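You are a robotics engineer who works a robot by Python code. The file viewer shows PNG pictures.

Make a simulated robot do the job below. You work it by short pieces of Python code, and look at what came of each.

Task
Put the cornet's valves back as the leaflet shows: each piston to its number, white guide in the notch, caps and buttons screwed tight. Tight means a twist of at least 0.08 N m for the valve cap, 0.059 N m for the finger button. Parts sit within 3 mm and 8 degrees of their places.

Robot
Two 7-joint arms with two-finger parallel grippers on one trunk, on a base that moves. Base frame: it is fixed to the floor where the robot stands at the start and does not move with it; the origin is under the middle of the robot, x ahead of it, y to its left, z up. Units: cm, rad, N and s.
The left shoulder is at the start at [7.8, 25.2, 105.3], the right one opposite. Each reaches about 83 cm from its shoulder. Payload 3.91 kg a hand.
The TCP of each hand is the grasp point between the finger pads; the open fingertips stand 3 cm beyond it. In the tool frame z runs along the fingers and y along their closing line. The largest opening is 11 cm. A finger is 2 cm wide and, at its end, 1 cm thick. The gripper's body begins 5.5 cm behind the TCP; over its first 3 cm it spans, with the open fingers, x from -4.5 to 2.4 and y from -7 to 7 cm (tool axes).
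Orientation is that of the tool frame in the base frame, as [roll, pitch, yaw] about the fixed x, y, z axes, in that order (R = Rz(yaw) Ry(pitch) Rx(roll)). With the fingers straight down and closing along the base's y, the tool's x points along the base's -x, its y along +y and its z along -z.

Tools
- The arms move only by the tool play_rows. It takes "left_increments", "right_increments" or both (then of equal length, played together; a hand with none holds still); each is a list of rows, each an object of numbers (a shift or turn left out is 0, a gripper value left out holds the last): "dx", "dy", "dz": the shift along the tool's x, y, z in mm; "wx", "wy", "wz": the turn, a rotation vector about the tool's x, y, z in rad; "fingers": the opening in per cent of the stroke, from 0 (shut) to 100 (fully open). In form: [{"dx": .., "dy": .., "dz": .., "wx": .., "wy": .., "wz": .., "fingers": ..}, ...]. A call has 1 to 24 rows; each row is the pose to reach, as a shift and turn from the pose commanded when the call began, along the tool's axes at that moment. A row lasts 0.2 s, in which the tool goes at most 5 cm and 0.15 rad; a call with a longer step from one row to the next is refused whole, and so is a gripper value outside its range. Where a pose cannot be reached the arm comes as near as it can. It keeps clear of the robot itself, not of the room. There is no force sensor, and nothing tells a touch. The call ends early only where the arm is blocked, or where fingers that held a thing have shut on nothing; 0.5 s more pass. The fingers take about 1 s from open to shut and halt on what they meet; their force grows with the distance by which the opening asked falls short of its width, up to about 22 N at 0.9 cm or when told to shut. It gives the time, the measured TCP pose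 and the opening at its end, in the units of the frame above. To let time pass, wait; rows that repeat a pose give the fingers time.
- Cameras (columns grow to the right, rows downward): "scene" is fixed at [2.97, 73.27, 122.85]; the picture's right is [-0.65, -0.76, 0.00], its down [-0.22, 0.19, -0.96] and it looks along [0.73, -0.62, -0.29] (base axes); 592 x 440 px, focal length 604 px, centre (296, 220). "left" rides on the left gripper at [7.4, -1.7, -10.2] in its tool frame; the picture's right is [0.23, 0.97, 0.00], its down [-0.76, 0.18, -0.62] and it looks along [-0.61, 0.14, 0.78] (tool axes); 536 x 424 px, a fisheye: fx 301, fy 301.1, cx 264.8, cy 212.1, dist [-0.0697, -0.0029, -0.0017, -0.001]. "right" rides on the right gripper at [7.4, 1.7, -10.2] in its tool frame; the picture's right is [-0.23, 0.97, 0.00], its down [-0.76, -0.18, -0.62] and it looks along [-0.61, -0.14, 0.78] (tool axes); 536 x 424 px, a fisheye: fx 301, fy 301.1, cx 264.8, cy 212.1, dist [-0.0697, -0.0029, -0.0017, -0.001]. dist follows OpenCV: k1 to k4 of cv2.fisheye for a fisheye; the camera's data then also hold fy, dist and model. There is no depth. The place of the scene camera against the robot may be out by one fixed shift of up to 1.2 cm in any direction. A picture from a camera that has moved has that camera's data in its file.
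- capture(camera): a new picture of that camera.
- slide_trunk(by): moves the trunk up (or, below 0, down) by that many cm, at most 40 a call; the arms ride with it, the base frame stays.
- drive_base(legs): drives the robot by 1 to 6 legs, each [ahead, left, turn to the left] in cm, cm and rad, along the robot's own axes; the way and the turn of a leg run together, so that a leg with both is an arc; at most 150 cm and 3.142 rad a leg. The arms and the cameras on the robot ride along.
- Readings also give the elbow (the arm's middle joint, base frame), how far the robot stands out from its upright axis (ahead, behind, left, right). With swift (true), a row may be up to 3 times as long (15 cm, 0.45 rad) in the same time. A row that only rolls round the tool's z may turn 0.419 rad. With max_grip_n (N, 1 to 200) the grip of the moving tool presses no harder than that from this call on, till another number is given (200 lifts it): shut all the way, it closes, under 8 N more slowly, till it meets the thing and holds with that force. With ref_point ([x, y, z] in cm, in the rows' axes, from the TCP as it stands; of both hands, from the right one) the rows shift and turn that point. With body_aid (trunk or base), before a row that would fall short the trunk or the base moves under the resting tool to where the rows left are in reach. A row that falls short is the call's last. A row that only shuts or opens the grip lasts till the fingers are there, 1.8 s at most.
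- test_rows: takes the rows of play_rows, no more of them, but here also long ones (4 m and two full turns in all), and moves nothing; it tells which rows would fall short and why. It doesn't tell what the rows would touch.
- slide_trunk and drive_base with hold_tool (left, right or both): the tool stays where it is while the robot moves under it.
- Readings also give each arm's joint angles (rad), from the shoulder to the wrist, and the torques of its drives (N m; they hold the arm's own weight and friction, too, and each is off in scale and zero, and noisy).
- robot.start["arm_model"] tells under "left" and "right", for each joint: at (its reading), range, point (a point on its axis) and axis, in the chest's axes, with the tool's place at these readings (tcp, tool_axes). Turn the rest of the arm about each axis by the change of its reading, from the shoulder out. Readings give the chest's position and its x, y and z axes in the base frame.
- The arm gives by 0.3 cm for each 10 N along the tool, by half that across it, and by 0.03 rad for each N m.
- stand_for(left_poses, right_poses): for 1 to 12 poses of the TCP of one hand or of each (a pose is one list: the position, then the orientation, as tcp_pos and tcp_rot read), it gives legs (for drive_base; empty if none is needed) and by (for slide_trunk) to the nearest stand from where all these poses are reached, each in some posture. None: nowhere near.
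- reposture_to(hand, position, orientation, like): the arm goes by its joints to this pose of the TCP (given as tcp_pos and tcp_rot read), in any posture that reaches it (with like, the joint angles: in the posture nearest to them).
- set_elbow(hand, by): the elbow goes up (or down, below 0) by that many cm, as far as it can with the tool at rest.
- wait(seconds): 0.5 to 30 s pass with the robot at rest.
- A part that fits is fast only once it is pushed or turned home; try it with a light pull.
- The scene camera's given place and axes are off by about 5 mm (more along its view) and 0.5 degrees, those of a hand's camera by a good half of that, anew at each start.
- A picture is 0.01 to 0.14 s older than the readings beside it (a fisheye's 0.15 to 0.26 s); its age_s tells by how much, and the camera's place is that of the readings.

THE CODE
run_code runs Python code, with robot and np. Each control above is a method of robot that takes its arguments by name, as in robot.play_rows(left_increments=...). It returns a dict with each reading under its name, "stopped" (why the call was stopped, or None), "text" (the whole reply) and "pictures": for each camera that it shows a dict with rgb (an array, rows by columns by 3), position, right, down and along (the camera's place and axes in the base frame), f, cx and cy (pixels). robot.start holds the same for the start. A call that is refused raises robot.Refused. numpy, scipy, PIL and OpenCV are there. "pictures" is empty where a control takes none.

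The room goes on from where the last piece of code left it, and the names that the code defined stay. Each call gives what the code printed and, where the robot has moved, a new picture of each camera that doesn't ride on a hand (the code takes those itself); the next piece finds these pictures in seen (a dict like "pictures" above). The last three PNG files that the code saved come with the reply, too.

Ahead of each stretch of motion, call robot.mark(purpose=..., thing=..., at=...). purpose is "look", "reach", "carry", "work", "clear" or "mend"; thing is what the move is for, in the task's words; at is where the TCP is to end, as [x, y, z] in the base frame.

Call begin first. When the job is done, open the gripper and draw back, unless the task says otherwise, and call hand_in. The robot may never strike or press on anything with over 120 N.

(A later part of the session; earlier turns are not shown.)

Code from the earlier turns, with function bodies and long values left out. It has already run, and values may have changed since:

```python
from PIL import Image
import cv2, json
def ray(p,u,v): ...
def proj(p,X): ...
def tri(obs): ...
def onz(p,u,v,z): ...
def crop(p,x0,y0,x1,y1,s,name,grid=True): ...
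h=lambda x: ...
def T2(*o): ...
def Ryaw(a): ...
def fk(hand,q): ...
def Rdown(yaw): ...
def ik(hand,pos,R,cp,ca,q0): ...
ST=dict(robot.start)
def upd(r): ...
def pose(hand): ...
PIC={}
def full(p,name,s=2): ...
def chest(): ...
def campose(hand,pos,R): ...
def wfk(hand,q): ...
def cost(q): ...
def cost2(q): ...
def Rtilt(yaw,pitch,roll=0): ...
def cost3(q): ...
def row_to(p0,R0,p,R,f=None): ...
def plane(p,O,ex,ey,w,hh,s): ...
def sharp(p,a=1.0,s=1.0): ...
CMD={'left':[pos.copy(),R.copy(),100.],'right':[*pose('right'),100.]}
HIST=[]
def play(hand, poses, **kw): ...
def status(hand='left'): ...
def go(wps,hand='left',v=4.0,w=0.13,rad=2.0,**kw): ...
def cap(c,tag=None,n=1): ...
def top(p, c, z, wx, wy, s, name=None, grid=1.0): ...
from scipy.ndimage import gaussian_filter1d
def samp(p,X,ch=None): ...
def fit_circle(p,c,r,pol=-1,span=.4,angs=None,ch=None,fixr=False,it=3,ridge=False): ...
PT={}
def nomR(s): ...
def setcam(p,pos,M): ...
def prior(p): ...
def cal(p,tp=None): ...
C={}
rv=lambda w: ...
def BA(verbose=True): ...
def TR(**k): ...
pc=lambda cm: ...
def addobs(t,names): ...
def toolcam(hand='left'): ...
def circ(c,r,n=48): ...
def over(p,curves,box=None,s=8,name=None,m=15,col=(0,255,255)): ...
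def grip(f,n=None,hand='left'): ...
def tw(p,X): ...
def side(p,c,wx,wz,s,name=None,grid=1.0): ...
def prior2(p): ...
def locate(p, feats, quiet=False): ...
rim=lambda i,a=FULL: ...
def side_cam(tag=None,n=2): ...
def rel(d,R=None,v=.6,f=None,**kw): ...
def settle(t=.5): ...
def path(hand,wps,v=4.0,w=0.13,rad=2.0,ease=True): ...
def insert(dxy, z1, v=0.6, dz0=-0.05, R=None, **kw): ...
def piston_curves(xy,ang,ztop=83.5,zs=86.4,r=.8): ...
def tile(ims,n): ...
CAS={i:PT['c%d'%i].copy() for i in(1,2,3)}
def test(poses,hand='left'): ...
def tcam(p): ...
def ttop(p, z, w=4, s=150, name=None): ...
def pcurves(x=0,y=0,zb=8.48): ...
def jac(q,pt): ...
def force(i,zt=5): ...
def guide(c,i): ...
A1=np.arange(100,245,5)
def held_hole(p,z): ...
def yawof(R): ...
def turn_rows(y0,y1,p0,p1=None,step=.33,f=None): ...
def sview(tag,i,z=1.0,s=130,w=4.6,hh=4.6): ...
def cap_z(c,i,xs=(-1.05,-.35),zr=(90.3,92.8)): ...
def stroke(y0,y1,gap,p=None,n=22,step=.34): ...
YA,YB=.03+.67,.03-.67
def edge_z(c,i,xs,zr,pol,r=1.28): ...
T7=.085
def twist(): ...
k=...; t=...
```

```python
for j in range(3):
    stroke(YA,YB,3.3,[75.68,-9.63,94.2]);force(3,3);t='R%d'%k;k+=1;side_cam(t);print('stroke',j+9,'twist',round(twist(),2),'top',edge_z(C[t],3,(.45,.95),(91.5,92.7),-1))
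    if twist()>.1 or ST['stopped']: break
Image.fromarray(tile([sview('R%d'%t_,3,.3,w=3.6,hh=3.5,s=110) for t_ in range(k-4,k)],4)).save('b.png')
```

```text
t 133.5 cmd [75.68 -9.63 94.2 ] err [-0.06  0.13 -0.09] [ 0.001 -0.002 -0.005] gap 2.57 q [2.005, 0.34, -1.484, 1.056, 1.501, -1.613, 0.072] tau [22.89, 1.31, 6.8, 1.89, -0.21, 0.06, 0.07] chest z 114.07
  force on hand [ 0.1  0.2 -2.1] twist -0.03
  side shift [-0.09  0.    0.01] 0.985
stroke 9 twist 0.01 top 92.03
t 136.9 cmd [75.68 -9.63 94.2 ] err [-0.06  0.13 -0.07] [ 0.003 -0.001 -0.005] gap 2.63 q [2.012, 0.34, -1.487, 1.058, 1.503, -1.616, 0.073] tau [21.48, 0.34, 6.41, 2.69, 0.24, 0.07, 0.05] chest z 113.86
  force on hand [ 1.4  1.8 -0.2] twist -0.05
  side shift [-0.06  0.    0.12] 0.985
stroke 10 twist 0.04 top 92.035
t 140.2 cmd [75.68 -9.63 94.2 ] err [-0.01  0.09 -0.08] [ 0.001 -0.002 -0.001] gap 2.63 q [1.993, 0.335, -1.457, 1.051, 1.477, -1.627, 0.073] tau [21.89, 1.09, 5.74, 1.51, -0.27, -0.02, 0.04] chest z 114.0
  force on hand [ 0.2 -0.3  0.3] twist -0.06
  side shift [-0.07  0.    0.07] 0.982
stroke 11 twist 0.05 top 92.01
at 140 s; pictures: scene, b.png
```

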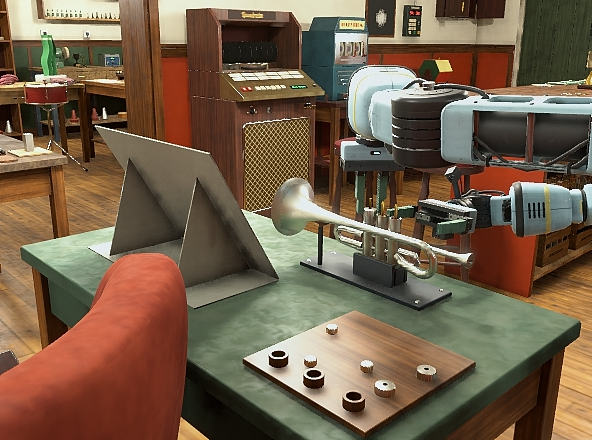

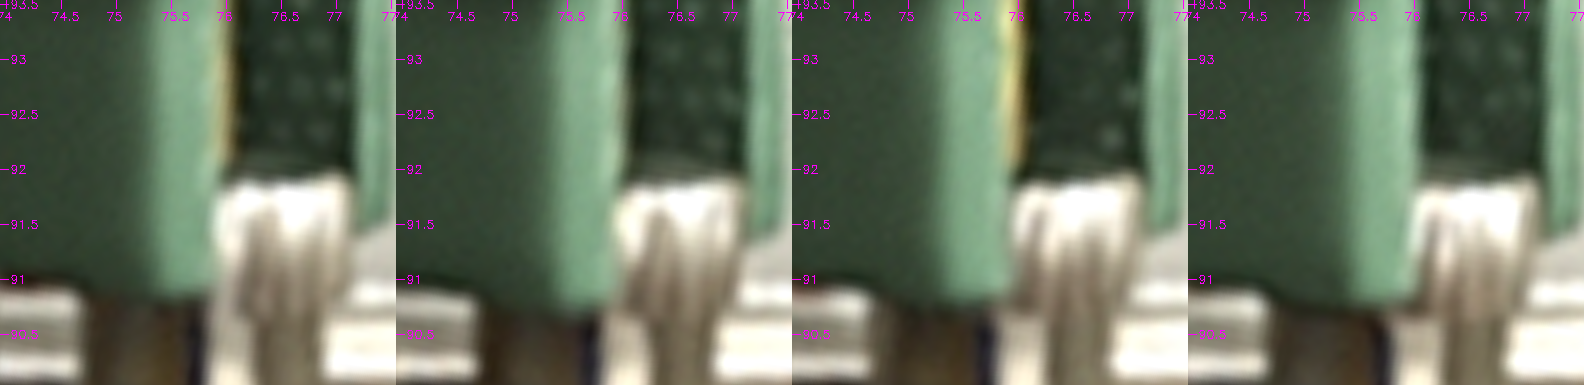

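```python
for j in range(3):
    stroke(YA,YB,3.3,step=.415);force(3,3);t='R%d'%k;k+=1;side_cam(t);print('stroke',j+12,'twist',round(twist(),2),'top',edge_z(C[t],3,(.45,.95),(91.5,92.7),-1))
    if twist()>.1 or ST['stopped']: break
Image.fromarray(tile([sview('R%d'%t_,3,.3,w=3.6,hh=3.5,s=110) for t_ in range(k-4,k)],4)).save('b.png')
```

```text
t 143.4 cmd [75.68 -9.63 94.2 ] err [-0.03  0.1  -0.06] [-0.     0.     0.001] gap 2.63 q [2.005, 0.337, -1.478, 1.049, 1.497, -1.62, 0.077] tau [22.18, 1.57, 5.6, 2.1, -0.21, 0.03, -0.07] chest z 114.01
  force on hand [ 0.2 -0.   0.1] twist -0.17
  side shift [-0.07  0.    0.03] 0.984
stroke 12 twist 0.16 top 91.985
at 143 s; pictures: scene, b.png
```

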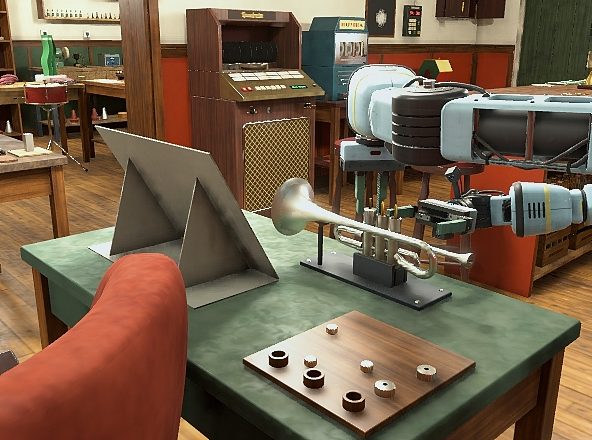

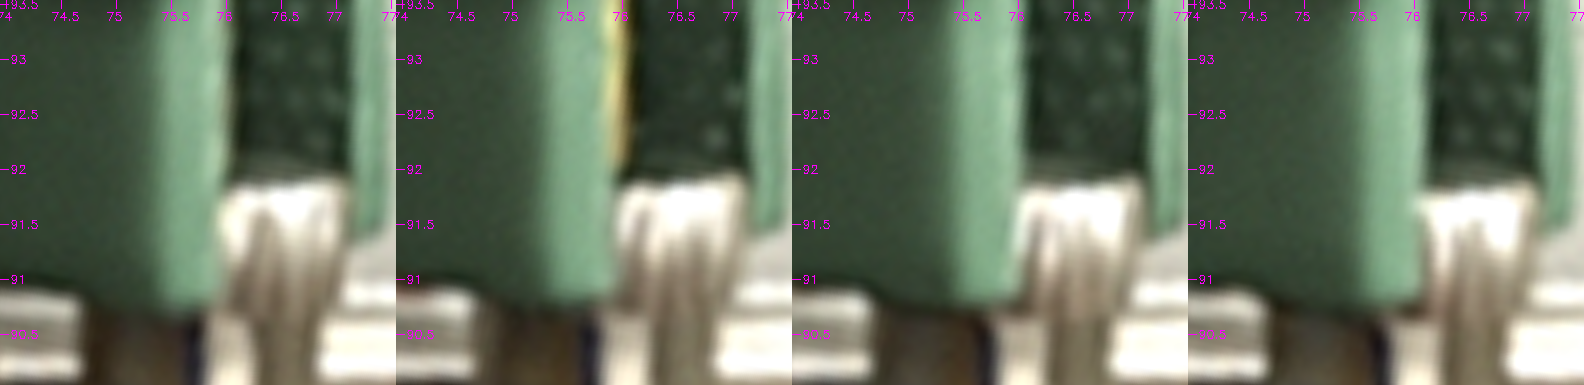

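```python
def twist_avg(n=3):
    v=[twist()]
    for j in range(n): upd(robot.wait(seconds=.5));v.append(twist())
    print('twist',np.round(v,2),round(np.mean(v),3));return np.mean(v)
twist_avg(2);status()
side_cam('R56');p=cap('left','L56',2);crop(p,180,20,320,210,6,'a.png');Image.fromarray(sview('R56',3,.3,w=3.6,hh=3.5,s=200)).save('b.png')
```

```text
twist [ 0.16 -0.02  0.08] 0.075
t 144.4 cmd [75.68 -9.63 94.2 ] err [-0.03  0.11 -0.06] [-0.002  0.002  0.001] gap 2.62 q [2.005, 0.337, -1.477, 1.049, 1.497, -1.62, 0.077] tau [21.97, 1.54, 5.66, 1.55, -0.11, -0.08, 0.0] chest z 114.01
  side shift [-0.07  0.    0.06] 0.984
at 144 s; pictures: scene, a.png, b.png
```

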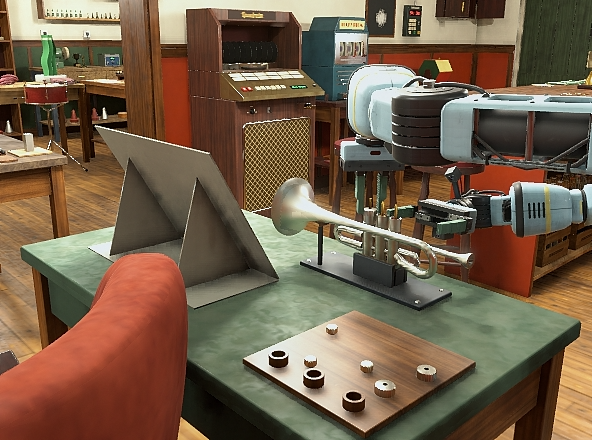

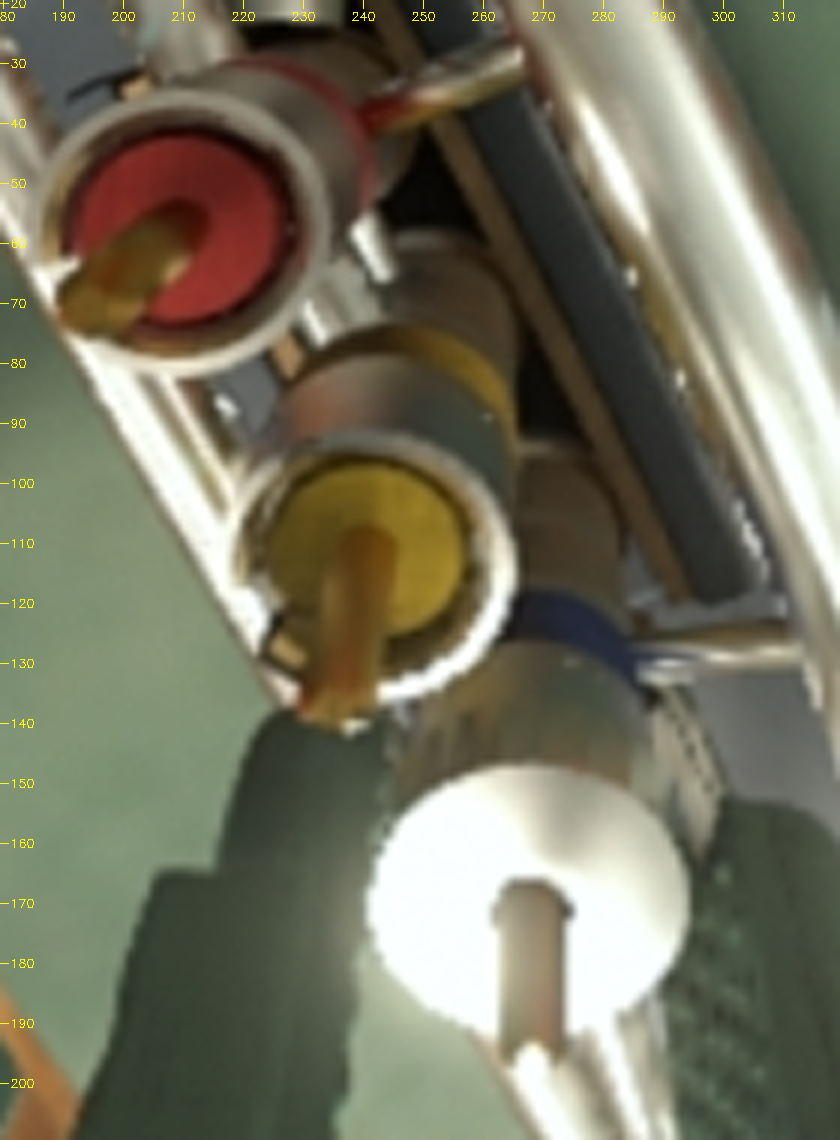

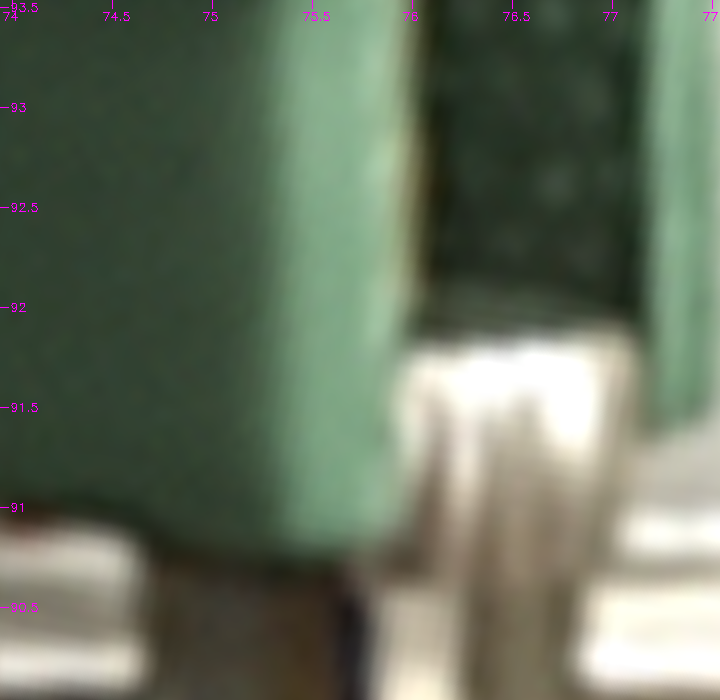

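```python
k=57
stroke(YA,YB,3.3);force(3,3);t='R%d'%k;k+=1;side_cam(t);print('twist',round(twist(),2),'top',edge_z(C[t],3,(.45,.95),(91.5,92.7),-1))
Image.fromarray(tile([sview('R%d'%t_,3,.3,w=3.6,hh=3.5,s=110) for t_ in range(k-4,k)],4)).save('b.png')
```

```text
t 147.7 cmd [75.68 -9.63 94.2 ] err [-0.07  0.15 -0.08] [-0.003  0.004  0.002] gap 2.63 q [2.005, 0.339, -1.48, 1.051, 1.501, -1.618, 0.075] tau [22.05, 0.5, 6.28, 1.42, -0.17, 0.07, -0.06] chest z 114.02
  force on hand [ 0.1  0.3 -0.4] twist -0.16
  side shift [-0.06  0.    0.08] 0.984
twist 0.15 top 92.005
at 148 s; pictures: scene, b.png
```

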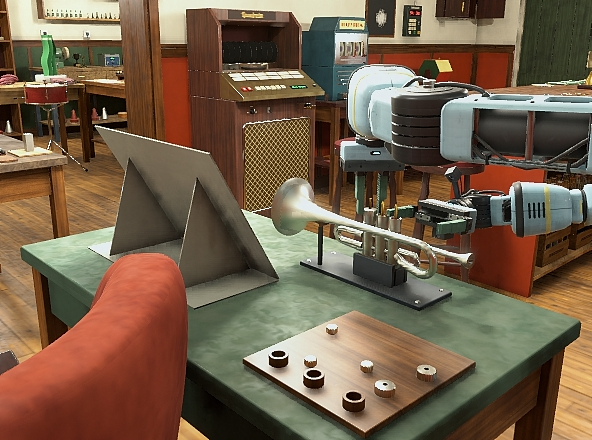

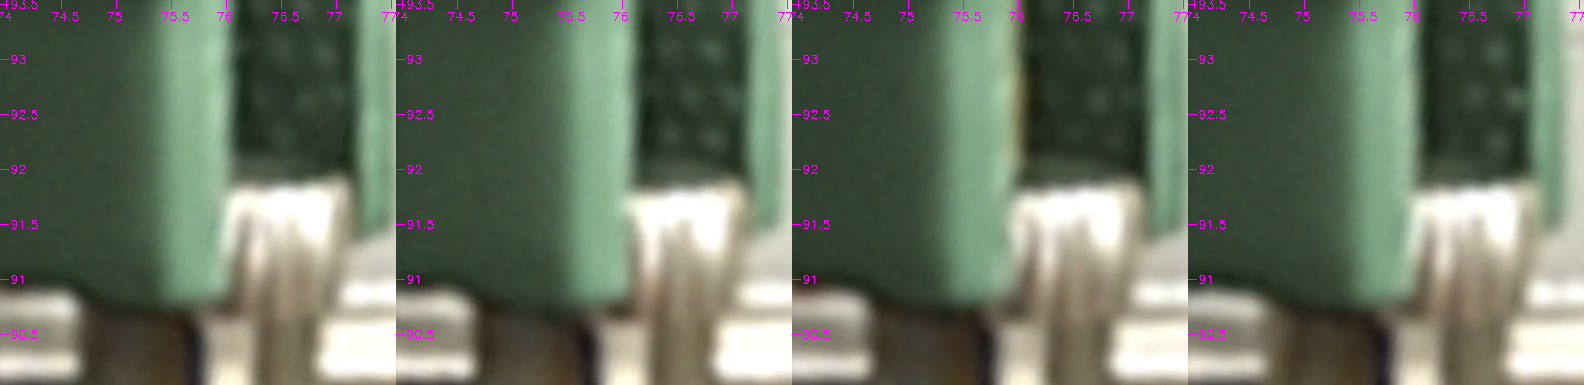

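```python
def knurl(c,i,zr,r=1.28,ang=(12,62)):
    A,Z=np.meshgrid(np.radians(np.linspace(*ang,100)),np.linspace(*zr,12))
    v,_=samp(c,np.stack([CAS[i][0]+r*np.sin(A),CAS[i][1]-r*np.cos(A),Z],-1),lambda im:im.mean(2));v=np.log(v.mean(0)+5);return v-gaussian_filter1d(v,12,mode='nearest')
K={t:knurl(C['R%d'%t],3,(91.0,91.45)) for t in range(44,58)}
print([(t,round(np.corrcoef(K[t],K[t-1])[0,1],2)) for t in range(45,58)])
im=np.vstack([np.tile(np.clip(128+900*K[t],0,255),(6,1)) for t in range(44,58)]).astype(np.uint8)
Image.fromarray(cv2.resize(im,None,fx=7,fy=7,interpolation=cv2.INTER_NEAREST)).save('a.png')
print([h_[5]['left_joint torques'][6] for h_ in HIST[-14:]])
```

```text
[(45, np.float64(0.74)), (46, np.float64(0.66)), (47, np.float64(0.88)), (48, np.float64(0.78)), (49, np.float64(0.83)), (50, np.float64(0.92)), (51, np.float64(-0.34)), (52, np.float64(0.76)), (53, np.float64(-0.1)), (54, np.float64(0.89)), (55, np.float64(0.89)), (56, np.float64(0.97)), (57, np.float64(0.98))]
[0.05, 0.06, 0.04, 0.06, 0.09, 0.04, 0.07, 0.05, 0.06, 0.07, 0.05, 0.04, -0.07, -0.06]
at 148 s; pictures: a.png
```

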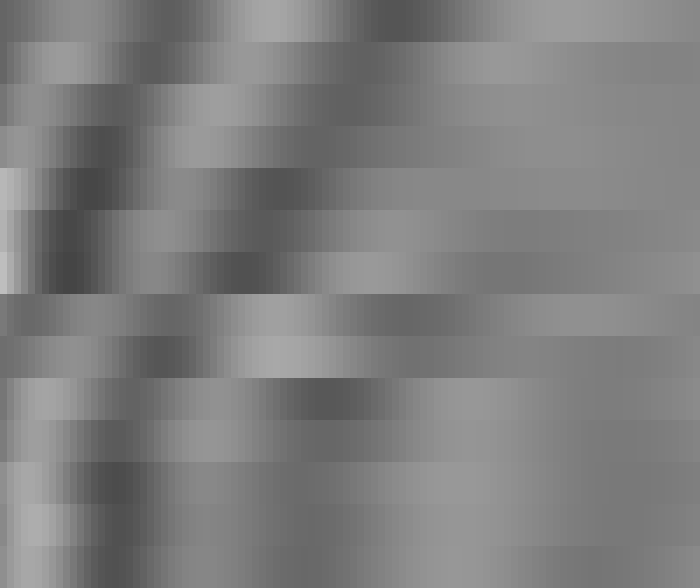

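```python
def leave_and_hover(name,thing,yaw,gap,zh,zg,what):
    p0,R0,_=CMD['left']
    robot.mark(purpose='clear',thing=what,at=[p0[0],p0[1],99.3])
    play('left',[(p0,R0,pc(ST['left_finger_gap']+.8))])
    xy=PT[name][:2]
    ps=path('left',[([p0[0],p0[1],99.8],None,None),([*xy,92],Rdown(yaw),pc(gap)),([*xy,zh],None,None)],rad=2)
    assert test(ps)
    robot.mark(purpose='reach',thing=thing,at=[*xy,zg])
    play('left',ps);status()
def see_part(name,tag,r0):
    p=cap('left',tag,2);c=C[tag]=cal(p,prior2(p))
    f=fit_circle(c,PT[name],r0,span=.35);d=f[0]-c['tp'][0];print(f,'part-tool',d.round(3),'tool z',c['tp'][0][2])
    top(c,PT[name],PT[name][2],6,6,100,'a.png',.5);return f,d,c
leave_and_hover('capB','second valve cap',YA,4.0,84.0,82.3,'valve cap 3')
f,d,c=see_part('capB','L58',1.27)
side(sharp(side_cam('R58',3),1,1.3),CAS[2]+[0,0,.5],9,6,130,'b.png');
```

```text
17 every row is in reach
t 152.2 cmd [45.32 12.06 84.  ] err [ 0.09 -0.21  0.01] [ 0.003 -0.005 -0.004] gap 4.02 q [1.674, 1.475, -1.545, 2.32, 1.299, -1.342, 1.578] tau [8.08, 5.55, 4.92, 2.31, -0.24, 0.14, 0.14] chest z 113.82
(array([45.34869253, 11.97532268, 80.07916405]), np.float64(1.2699351371036376), np.float64(0.00850484179990918), 60) part-tool [-0.07   0.035 -3.901] tool z 83.98024616086549
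  side shift [-0.08  0.    0.07] 0.988
at 152 s; pictures: scene, a.png, b.png
```

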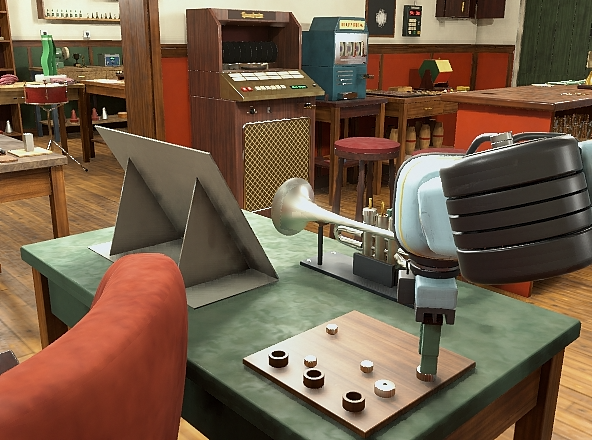

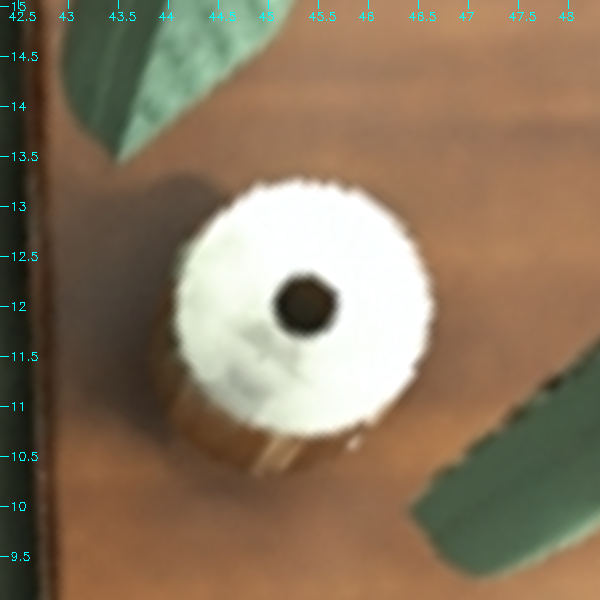

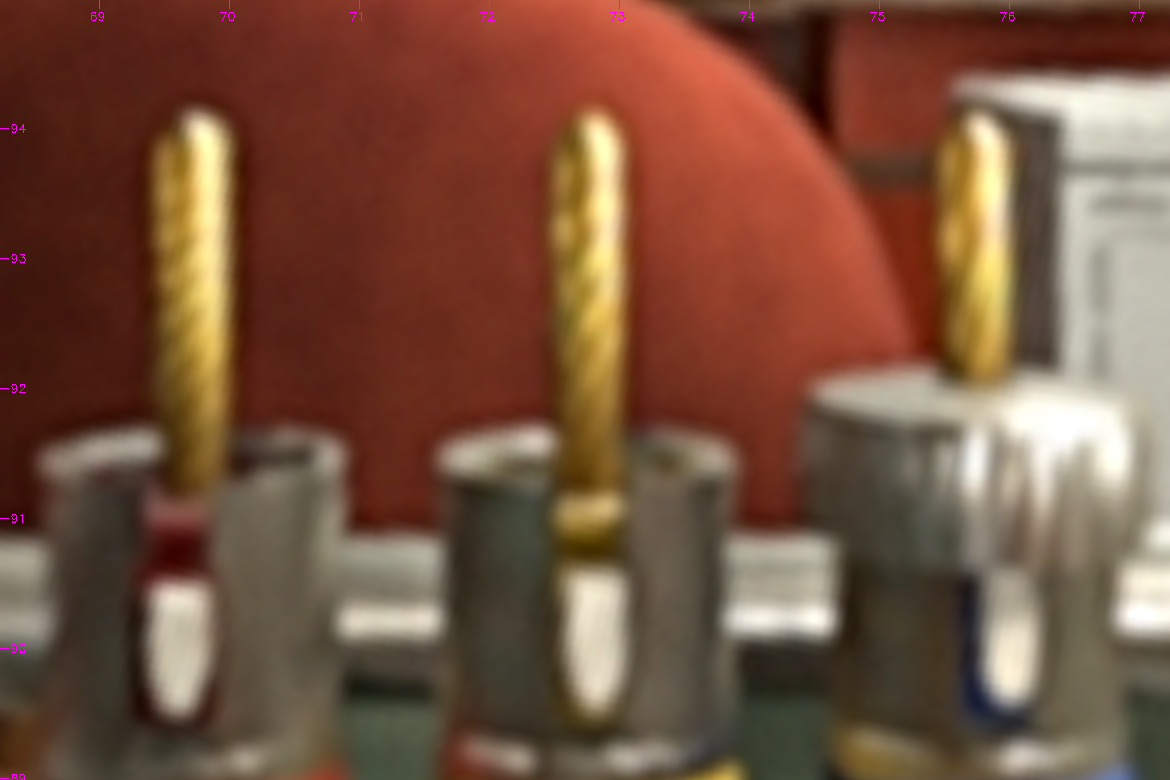

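```python
def pick_cap(d,c,tag):
    rel([d[0],d[1],82.33-c['tp'][0][2]],v=1.0)
    grip(0,22);assert 2.4<ST['left_finger_gap']<2.8
    p=cap('left',tag,1);c=C[tag]=cal(p,prior2(p))
    return held_hole(p,c['tp'][0][2]-80.08)
HELD=pick_cap(d,c,'L59')
robot.mark(purpose='carry',thing='valve cap onto casing 1',at=[69.73,-9.85,94.3])
p0=CMD['left'][0]
go([(p0+[0,0,6],None,None),(p0+[7,-5,15],None,None),([68.9,-8.2,100.5],None,None),([69.69,-9.78,97.7],None,None)],rad=3)
p=cap('left','L60',2);c=C['L60']=locate(p,[rim(1,A1)])
HELD=held_hole(p,HELD[2]);print('hole',(tw(c,HELD)-CAS[1]).round(2))
over(c,[circ(CAS[i],1.115) for i in(1,2)]+[circ(CAS[i]+[0,0,2.6],.15,12) for i in(1,2)]+[tw(c,circ(HELD,1.27))],s=7,m=10,name='a.png')
side(sharp(side_cam('R60'),1,1.3),CAS[1]+[0,0,2],6,6,150,'b.png',.5);
```

```text
t 153.2 cmd [45.25 12.1  82.35] err [ 0.01  0.01 -0.12] [ 0.003 -0.005 -0.004] gap 4.02 q [1.639, 1.463, -1.564, 2.3, 1.258, -1.306, 1.581] tau [8.41, 5.74, 5.52, 2.67, -0.27, 0.05, 0.11] chest z 113.82
t 153.8 cmd [45.25 12.1  82.35] err [ 0.02  0.02 -0.13] [-0.004  0.004 -0.003] gap 2.62 q [1.639, 1.463, -1.562, 2.295, 1.271, -1.302, 1.573] tau [8.81, 6.26, 5.84, 2.76, -0.21, 0.1, 0.13] chest z 113.82
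  hole in tool [-0.07   0.003  2.213] 0.31
t 157.1 cmd [69.69 -9.78 97.7 ] err [-0.01 -0.01  0.11] [-0.003  0.003 -0.003] gap 2.61 q [2.044, 0.485, -1.447, 1.412, 1.55, -1.688, 1.625] tau [20.55, 1.63, 6.7, 0.53, -0.17, 0.07, 0.05] chest z 113.91
  feat [69.7 -9.8 91.5] (array([0.057, 0.005]), np.float64(0.007), 24, 29)
  tool at [69.687 -9.842 97.825] minus cmd [-0.003 -0.062  0.125] minus reading [-0.055 -0.004 -0.003] rot vs cmd [-0.004   0.0019 -0.0041]
  hole in tool [-0.071  0.016  2.213] 0.316
hole [-0.    0.05  4.13]
  side shift [-0.07  0.    0.05] 0.988
at 157 s; pictures: scene, a.png, b.png
```

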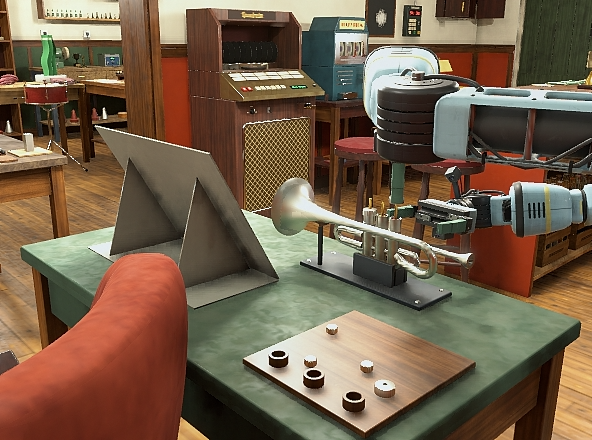

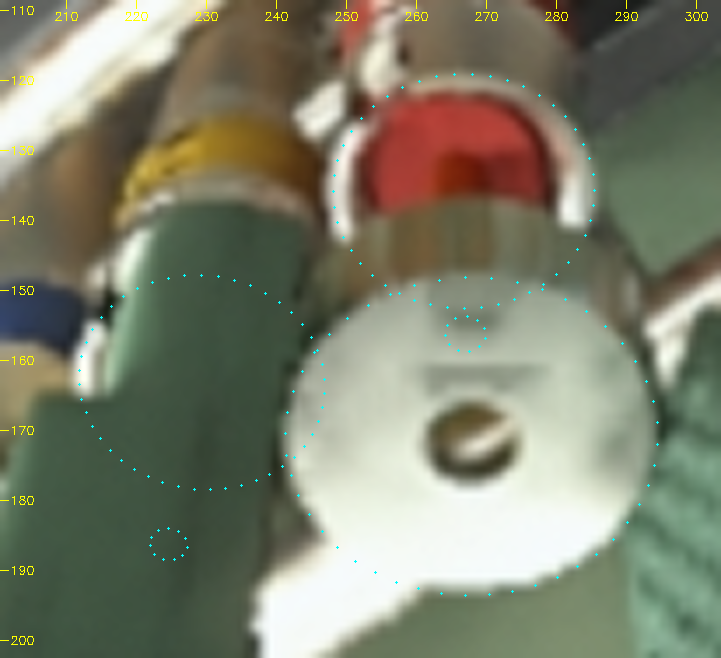

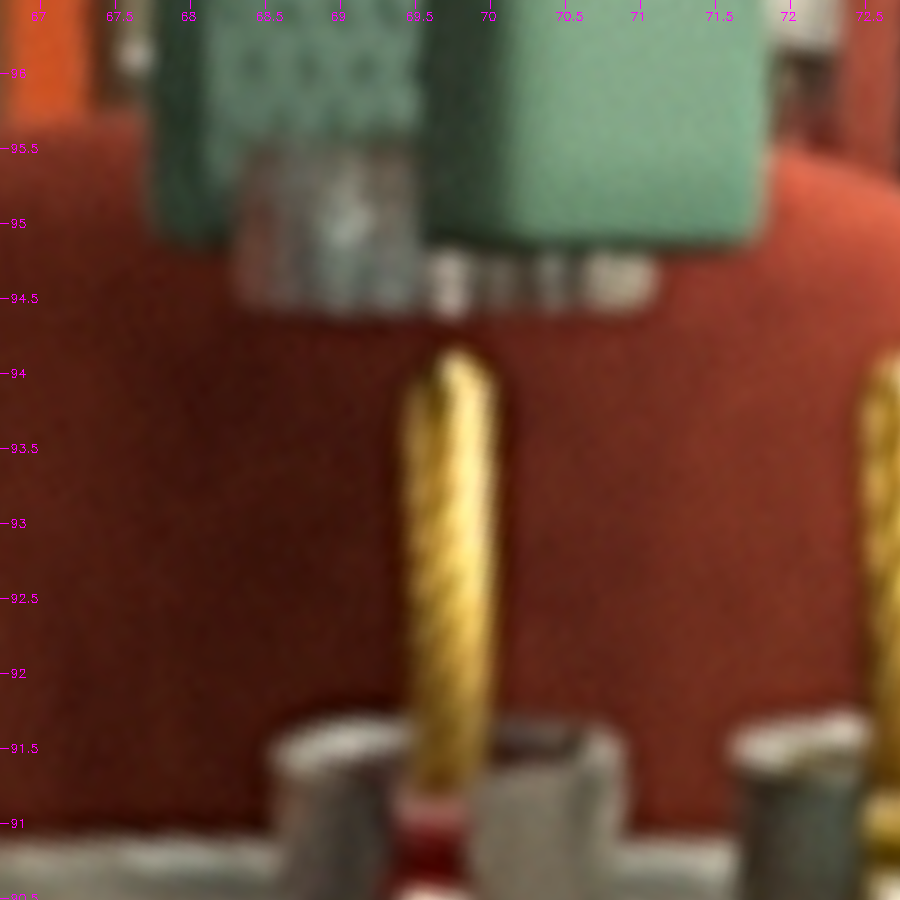

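```python
insert([.01,-.04],94.1,v=.45,dz0=-.25);force(1,3)
p=cap('left','L61',1);crop(p,200,90,330,220,5,'a.png')
side(sharp(side_cam('R61'),1,1.3),CAS[2]+[0,0,.5],11,6,110,'b.png');
```

```text
t 159.5 cmd [69.7  -9.82 94.1 ] err [-0.05 -0.08  0.32] [-0.006  0.002 -0.006] gap 2.61 q [1.984, 0.487, -1.461, 1.412, 1.508, -1.637, 1.621] tau [17.54, 2.44, 5.56, 0.87, -0.62, 0.15, 0.09] chest z 113.92
  force on hand [-1.8 -0.8  5.2] twist -0.01
  side shift [-0.06  0.    0.06] 0.987
at 160 s; pictures: scene, a.png, b.png
```

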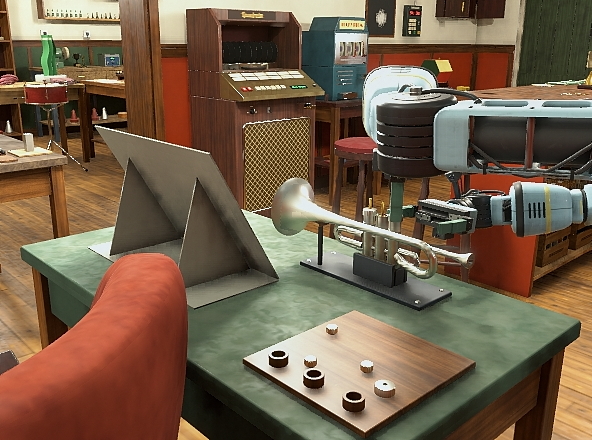

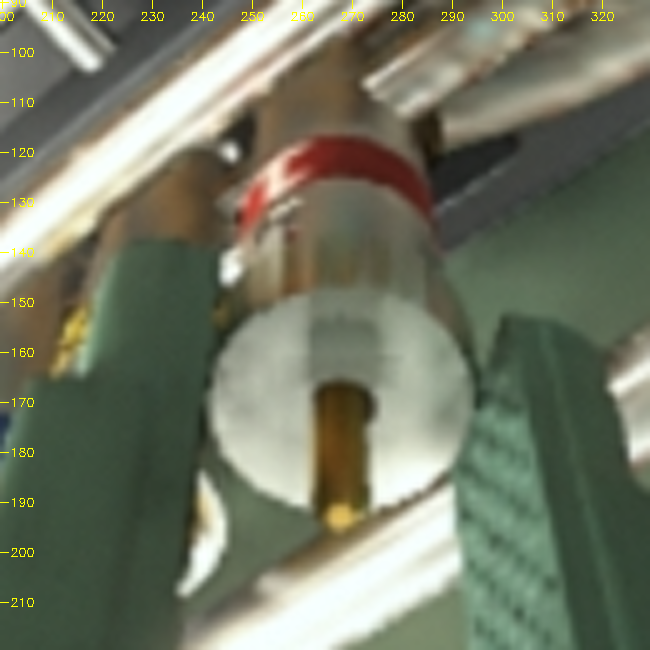

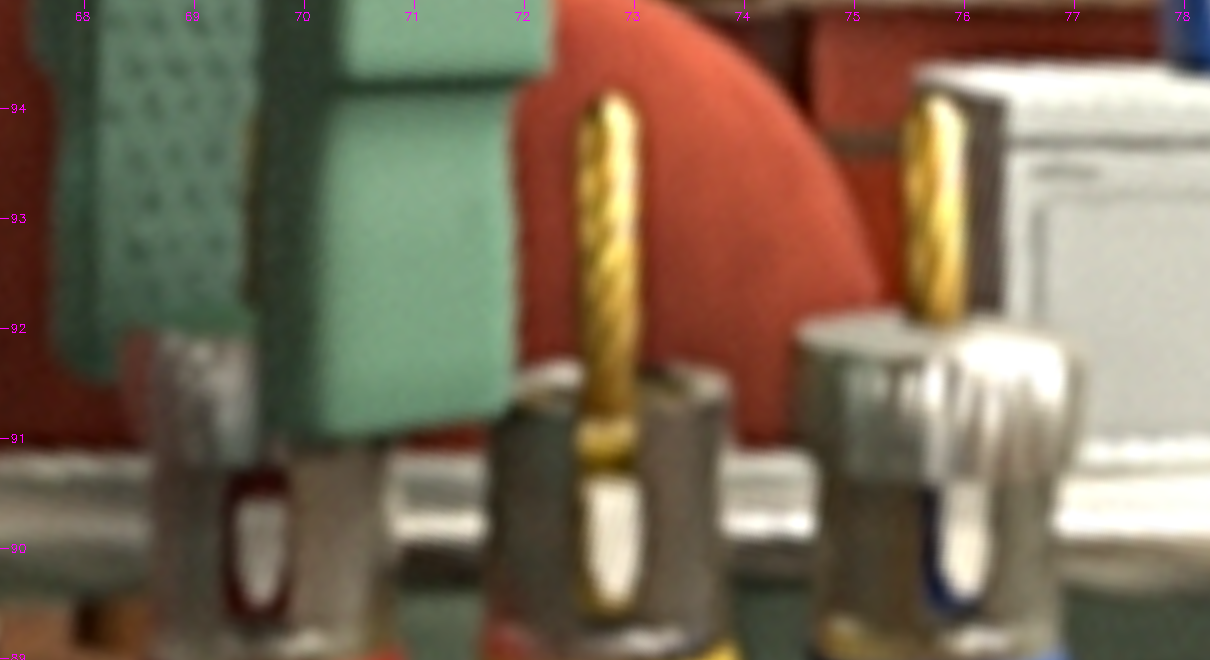

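```python
robot.mark(purpose='work',thing='screw valve cap 1 tight',at=[69.7,-9.84,94.2])
play('left',turn_rows(YA,YB,CMD['left'][0],step=.28));status();force(1,3)
SL={}
def log(i,j,key,zr=(91.5,92.7),r=1.28,xs=(.45,.95),kz=(91.0,91.45),ang=(15,62)):
    t='%s_%d'%(key,j);c=side_cam(t);kn=knurl(c,i,kz,r,ang);z=edge_z(c,i,xs,zr,-1,r)
    cor=np.corrcoef(kn,SL[key][-1][1])[0,1] if SL.get(key) else 0
    SL.setdefault(key,[]).append((t,kn,z,twist()));print('== stroke',j,'twist %.2f top %.3f knurl same %.2f'%(twist(),z,cor));return cor,z
log(1,1,'cap1')
for j in range(2,6):
    stroke(YA,YB,3.3,[69.7,-9.84,94.2]);force(1,3);log(1,j,'cap1')
    if ST['stopped']: break
Image.fromarray(tile([sview(x[0],1,.3,w=3.6,hh=3.5,s=110) for x in SL['cap1'][-4:]],4)).save('b.png')
```

```text
t 161.1 cmd [69.7  -9.82 94.1 ] err [-0.05 -0.05  0.3 ] [0.001 0.002 0.001] gap 2.61 q [1.997, 0.483, -1.484, 1.408, 1.518, -1.632, 0.288] tau [17.84, 0.1, 5.55, 1.01, -0.35, 0.54, 0.01] chest z 114.02
  force on hand [-1.9  1.5  5.6] twist -0.09
  side shift [-0.01  0.    0.03] 0.988
== stroke 1 twist 0.08 top 92.175 knurl same 0.00
t 164.4 cmd [69.7  -9.84 94.2 ] err [0.1  0.05 0.01] [ 0.002 -0.     0.001] gap 2.63 q [1.997, 0.487, -1.482, 1.419, 1.511, -1.628, 0.295] tau [20.08, 0.48, 7.0, 2.59, 0.26, 0.24, 0.08] chest z 113.93
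  force on hand [1.3 2.  0.1] twist -0.02
  side shift [-0.09  0.    0.06] 0.989
== stroke 2 twist 0.01 top 92.165 knurl same 0.84
t 167.7 cmd [69.7  -9.84 94.2 ] err [ 0.01  0.12 -0.09] [ 0.003  0.004 -0.007] gap 2.64 q [1.986, 0.483, -1.473, 1.41, 1.508, -1.635, 0.283] tau [21.53, 0.88, 7.6, 1.02, -0.47, 0.4, 0.04] chest z 114.04
  force on hand [-2.   0.6 -1.3] twist -0.06
  side shift [-0.03  0.    0.04] 0.988
== stroke 3 twist 0.05 top 92.140 knurl same 0.56
t 171.0 cmd [69.7  -9.84 94.2 ] err [-0.01  0.12 -0.05] [ 0.    -0.005  0.001] gap 2.6 q [2.005, 0.49, -1.497, 1.422, 1.522, -1.616, 0.297] tau [19.87, 1.04, 7.13, 1.66, -0.23, 0.03, 0.11] chest z 113.85
  force on hand [0.  0.  0.1] twist 0.01
  side shift [-0.04  0.    0.1 ] 0.991
== stroke 4 twist -0.02 top 92.125 knurl same 0.20
t 174.8 cmd [69.7  -9.84 94.2 ] err [ 0.03  0.1  -0.04] [-0.     0.003  0.003] gap 2.64 q [2.002, 0.487, -1.494, 1.415, 1.524, -1.62, 0.295] tau [22.94, 0.74, 8.49, 2.24, 0.23, -0.09, 0.12] chest z 113.99
  force on hand [ 1.9  0.7 -5.5] twist 0.02
  side shift [-0.07  0.    0.07] 0.988
== stroke 5 twist -0.03 top 92.115 knurl same 0.31
at 175 s; pictures: scene, b.png
```

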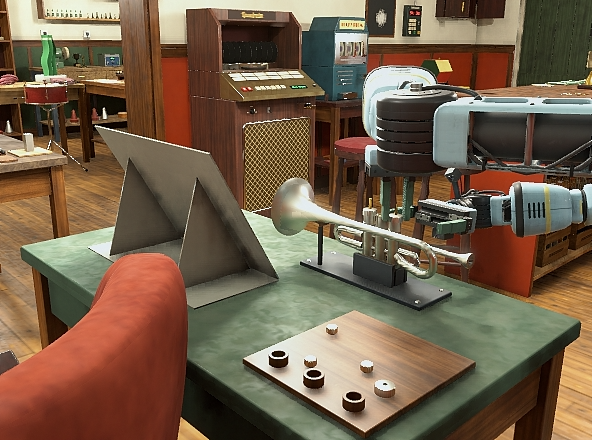

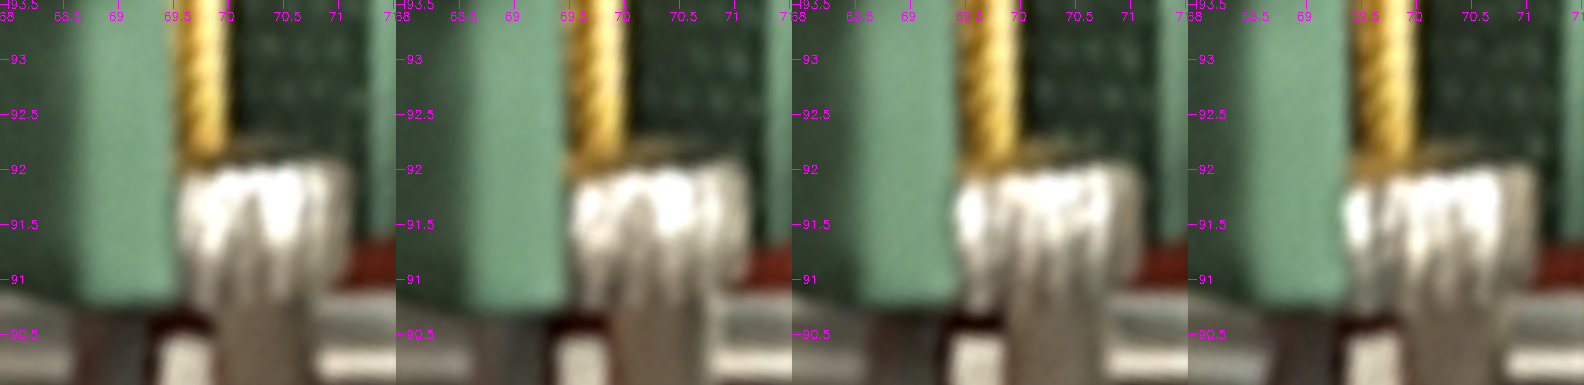

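```python
for j in range(6,14):
    stroke(YA,YB,3.3);force(1,3);cor,z=log(1,j,'cap1')
    if ST['stopped'] or (twist()>.11 and (z<92.04 or cor>.93)) or (cor>.95 and j>11): break
Image.fromarray(tile([sview(x[0],1,.3,w=3.6,hh=3.5,s=110) for x in SL['cap1'][-4:]],4)).save('b.png')
```

```text
t 178.1 cmd [69.7  -9.84 94.2 ] err [-0.03  0.19  0.14] [ 0.004 -0.001 -0.001] gap 2.59 q [1.998, 0.487, -1.487, 1.417, 1.517, -1.625, 0.29] tau [19.94, 0.46, 7.08, 1.6, -0.27, 0.65, 0.06] chest z 114.03
  force on hand [-1.9  2.   1.3] twist -0.04
  side shift [-0.04  0.    0.03] 0.989
== stroke 6 twist 0.03 top 92.095 knurl same 0.46
t 181.8 cmd [69.7  -9.84 94.2 ] err [0.05 0.05 0.14] [-0.001 -0.003  0.003] gap 2.62 q [1.995, 0.489, -1.485, 1.417, 1.513, -1.621, 0.295] tau [18.95, 2.38, 5.92, 1.54, -0.07, -0.35, 0.14] chest z 114.02
  force on hand [ 1.5 -1.2  2. ] twist 0.04
  side shift [-0.06  0.    0.05] 0.987
== stroke 7 twist -0.06 top 92.080 knurl same -0.71
t 185.6 cmd [69.7  -9.84 94.2 ] err [0.04 0.07 0.03] [ 0.004  0.002 -0.003] gap 2.58 q [1.988, 0.485, -1.478, 1.415, 1.508, -1.63, 0.286] tau [23.97, 1.38, 8.55, 1.78, -0.3, -0.09, 0.12] chest z 114.08
  force on hand [ 0.1 -0.7 -6.2] twist 0.02
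  side shift [-0.07  0.    0.06] 0.987
== stroke 8 twist -0.03 top 92.050 knurl same 0.69
t 189.7 cmd [69.7  -9.84 94.2 ] err [ 0.06 -0.03 -0.04] [ 0.001 -0.002  0.002] gap 2.58 q [2.007, 0.489, -1.499, 1.417, 1.524, -1.616, 0.295] tau [18.81, 1.46, 6.41, 1.3, -0.22, 0.16, 0.17] chest z 113.96
  force on hand [-0.4  0.3  2.5] twist 0.07
  side shift [-0.06  0.    0.07] 0.987
== stroke 9 twist -0.09 top 92.040 knurl same 0.65
t 193.0 cmd [69.7  -9.84 94.2 ] err [ 0.05 -0.02 -0.09] [ 0.002 -0.003 -0.003] gap 2.62 q [1.99, 0.487, -1.48, 1.417, 1.508, -1.627, 0.29] tau [20.18, 2.17, 7.45, 1.77, -0.26, 0.06, 0.06] chest z 113.97
  force on hand [-0.2 -0.2 -0.7] twist -0.04
  side shift [-0.06  0.    0.05] 0.988
== stroke 10 twist 0.03 top 92.025 knurl same 0.34
t 196.3 cmd [69.7  -9.84 94.2 ] err [ 0.12  0.02 -0.06] [ 0.002 -0.004  0.001] gap 2.57 q [1.995, 0.487, -1.489, 1.417, 1.511, -1.623, 0.293] tau [21.08, 0.18, 7.35, 1.15, -0.42, 0.5, 0.01] chest z 113.95
  force on hand [-2.   1.2 -0.3] twist -0.09
  side shift [-0.05  0.    0.03] 0.989
== stroke 11 twist 0.08 top 92.000 knurl same -0.41
t 199.7 cmd [69.7  -9.84 94.2 ] err [ 0.17 -0.01 -0.03] [0.    0.001 0.01 ] gap 2.6 q [1.995, 0.485, -1.484, 1.415, 1.515, -1.627, 0.3] tau [21.66, 0.21, 7.87, 2.04, 0.24, 0.12, -0.17] chest z 114.13
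  force on hand [ 1.4  1.5 -2.9] twist -0.27
  side shift [-0.08  0.    0.08] 0.989
== stroke 12 twist 0.26 top 91.995 knurl same 0.43
at 200 s; pictures: scene, b.png
```

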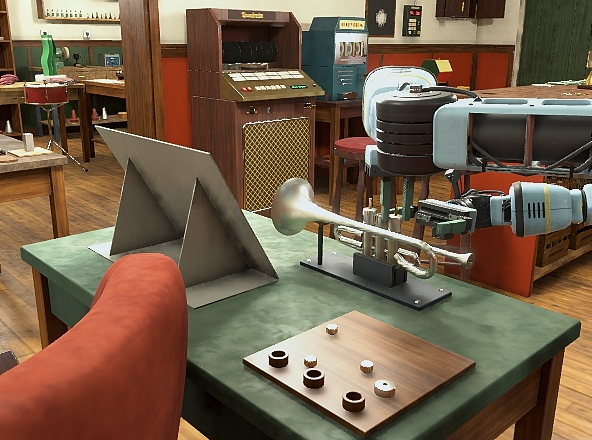

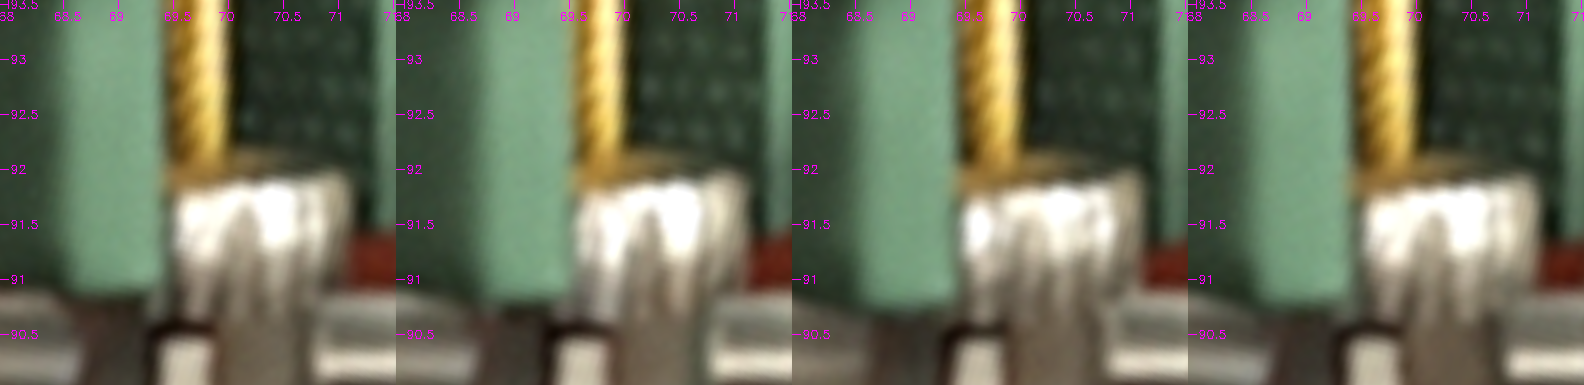

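```python
stroke(.19,-.15,3.3);force(1,3)
side_cam('R62');print('twist',twist())
Image.fromarray(tile([sview(t,1,.3,w=4.6,hh=3.5,s=130) for t in('cap1_12','R62')],2)).save('b.png')
```

```text
t 202.1 cmd [69.7  -9.84 94.2 ] err [-0.06  0.03 -0.03] [0.003 0.001 0.006] gap 2.63 q [1.991, 0.487, -1.482, 1.415, 1.513, -1.627, 0.789] tau [20.23, 0.71, 6.95, 2.31, -0.14, 0.02, -0.22] chest z 114.14
  force on hand [ 0.5  0.3 -0.1] twist -0.32
  side shift [-0.07  0.    0.  ] 0.99
twist 0.305
at 202 s; pictures: scene, b.png
```

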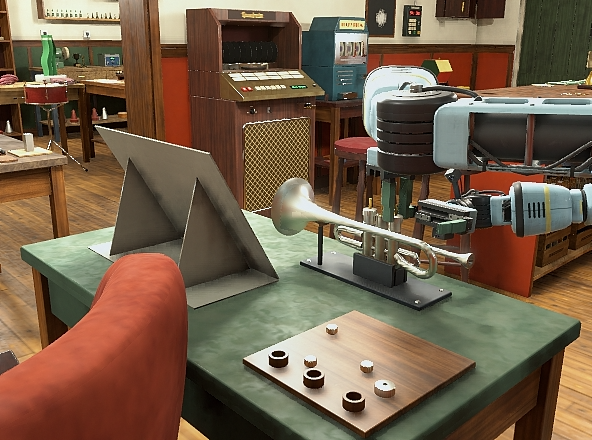

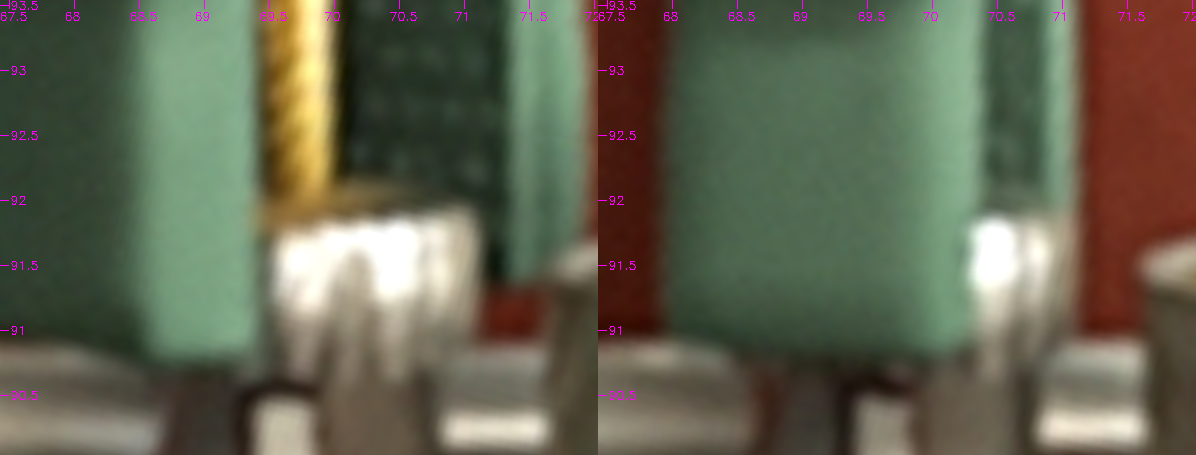

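```python
YA2,YB2=.03+.565,.03-.565
leave_and_hover('capA','third valve cap',YA2,4.0,84.0,82.3,'valve cap 1')
f,d,c=see_part('capA','L63',1.27);full(PIC['L63'],'c.png')
side(sharp(side_cam('R63',3),1,1.3),CAS[2]+[0,0,.5],9.4,6,130,'b.png');
```

```text
16 every row is in reach
t 206.2 cmd [46.46 19.19 84.  ] err [ 0.06 -0.02 -0.17] [ 0.001 -0.    -0.   ] gap 4.02 q [1.672, 1.58, -1.543, 2.159, 1.374, -1.285, 1.206] tau [7.9, 6.23, 5.68, 2.13, -0.27, 0.14, 0.05] chest z 114.09
(array([46.61996947, 19.13279088, 80.07911683]), np.float64(1.2598441741132695), np.float64(0.008043151311837082), 60) part-tool [-0.011 -0.013 -3.844] tool z 83.92352726342217
  side shift [-0.07  0.    0.06] 0.987
at 206 s; pictures: scene, a.png, c.png, b.png
```

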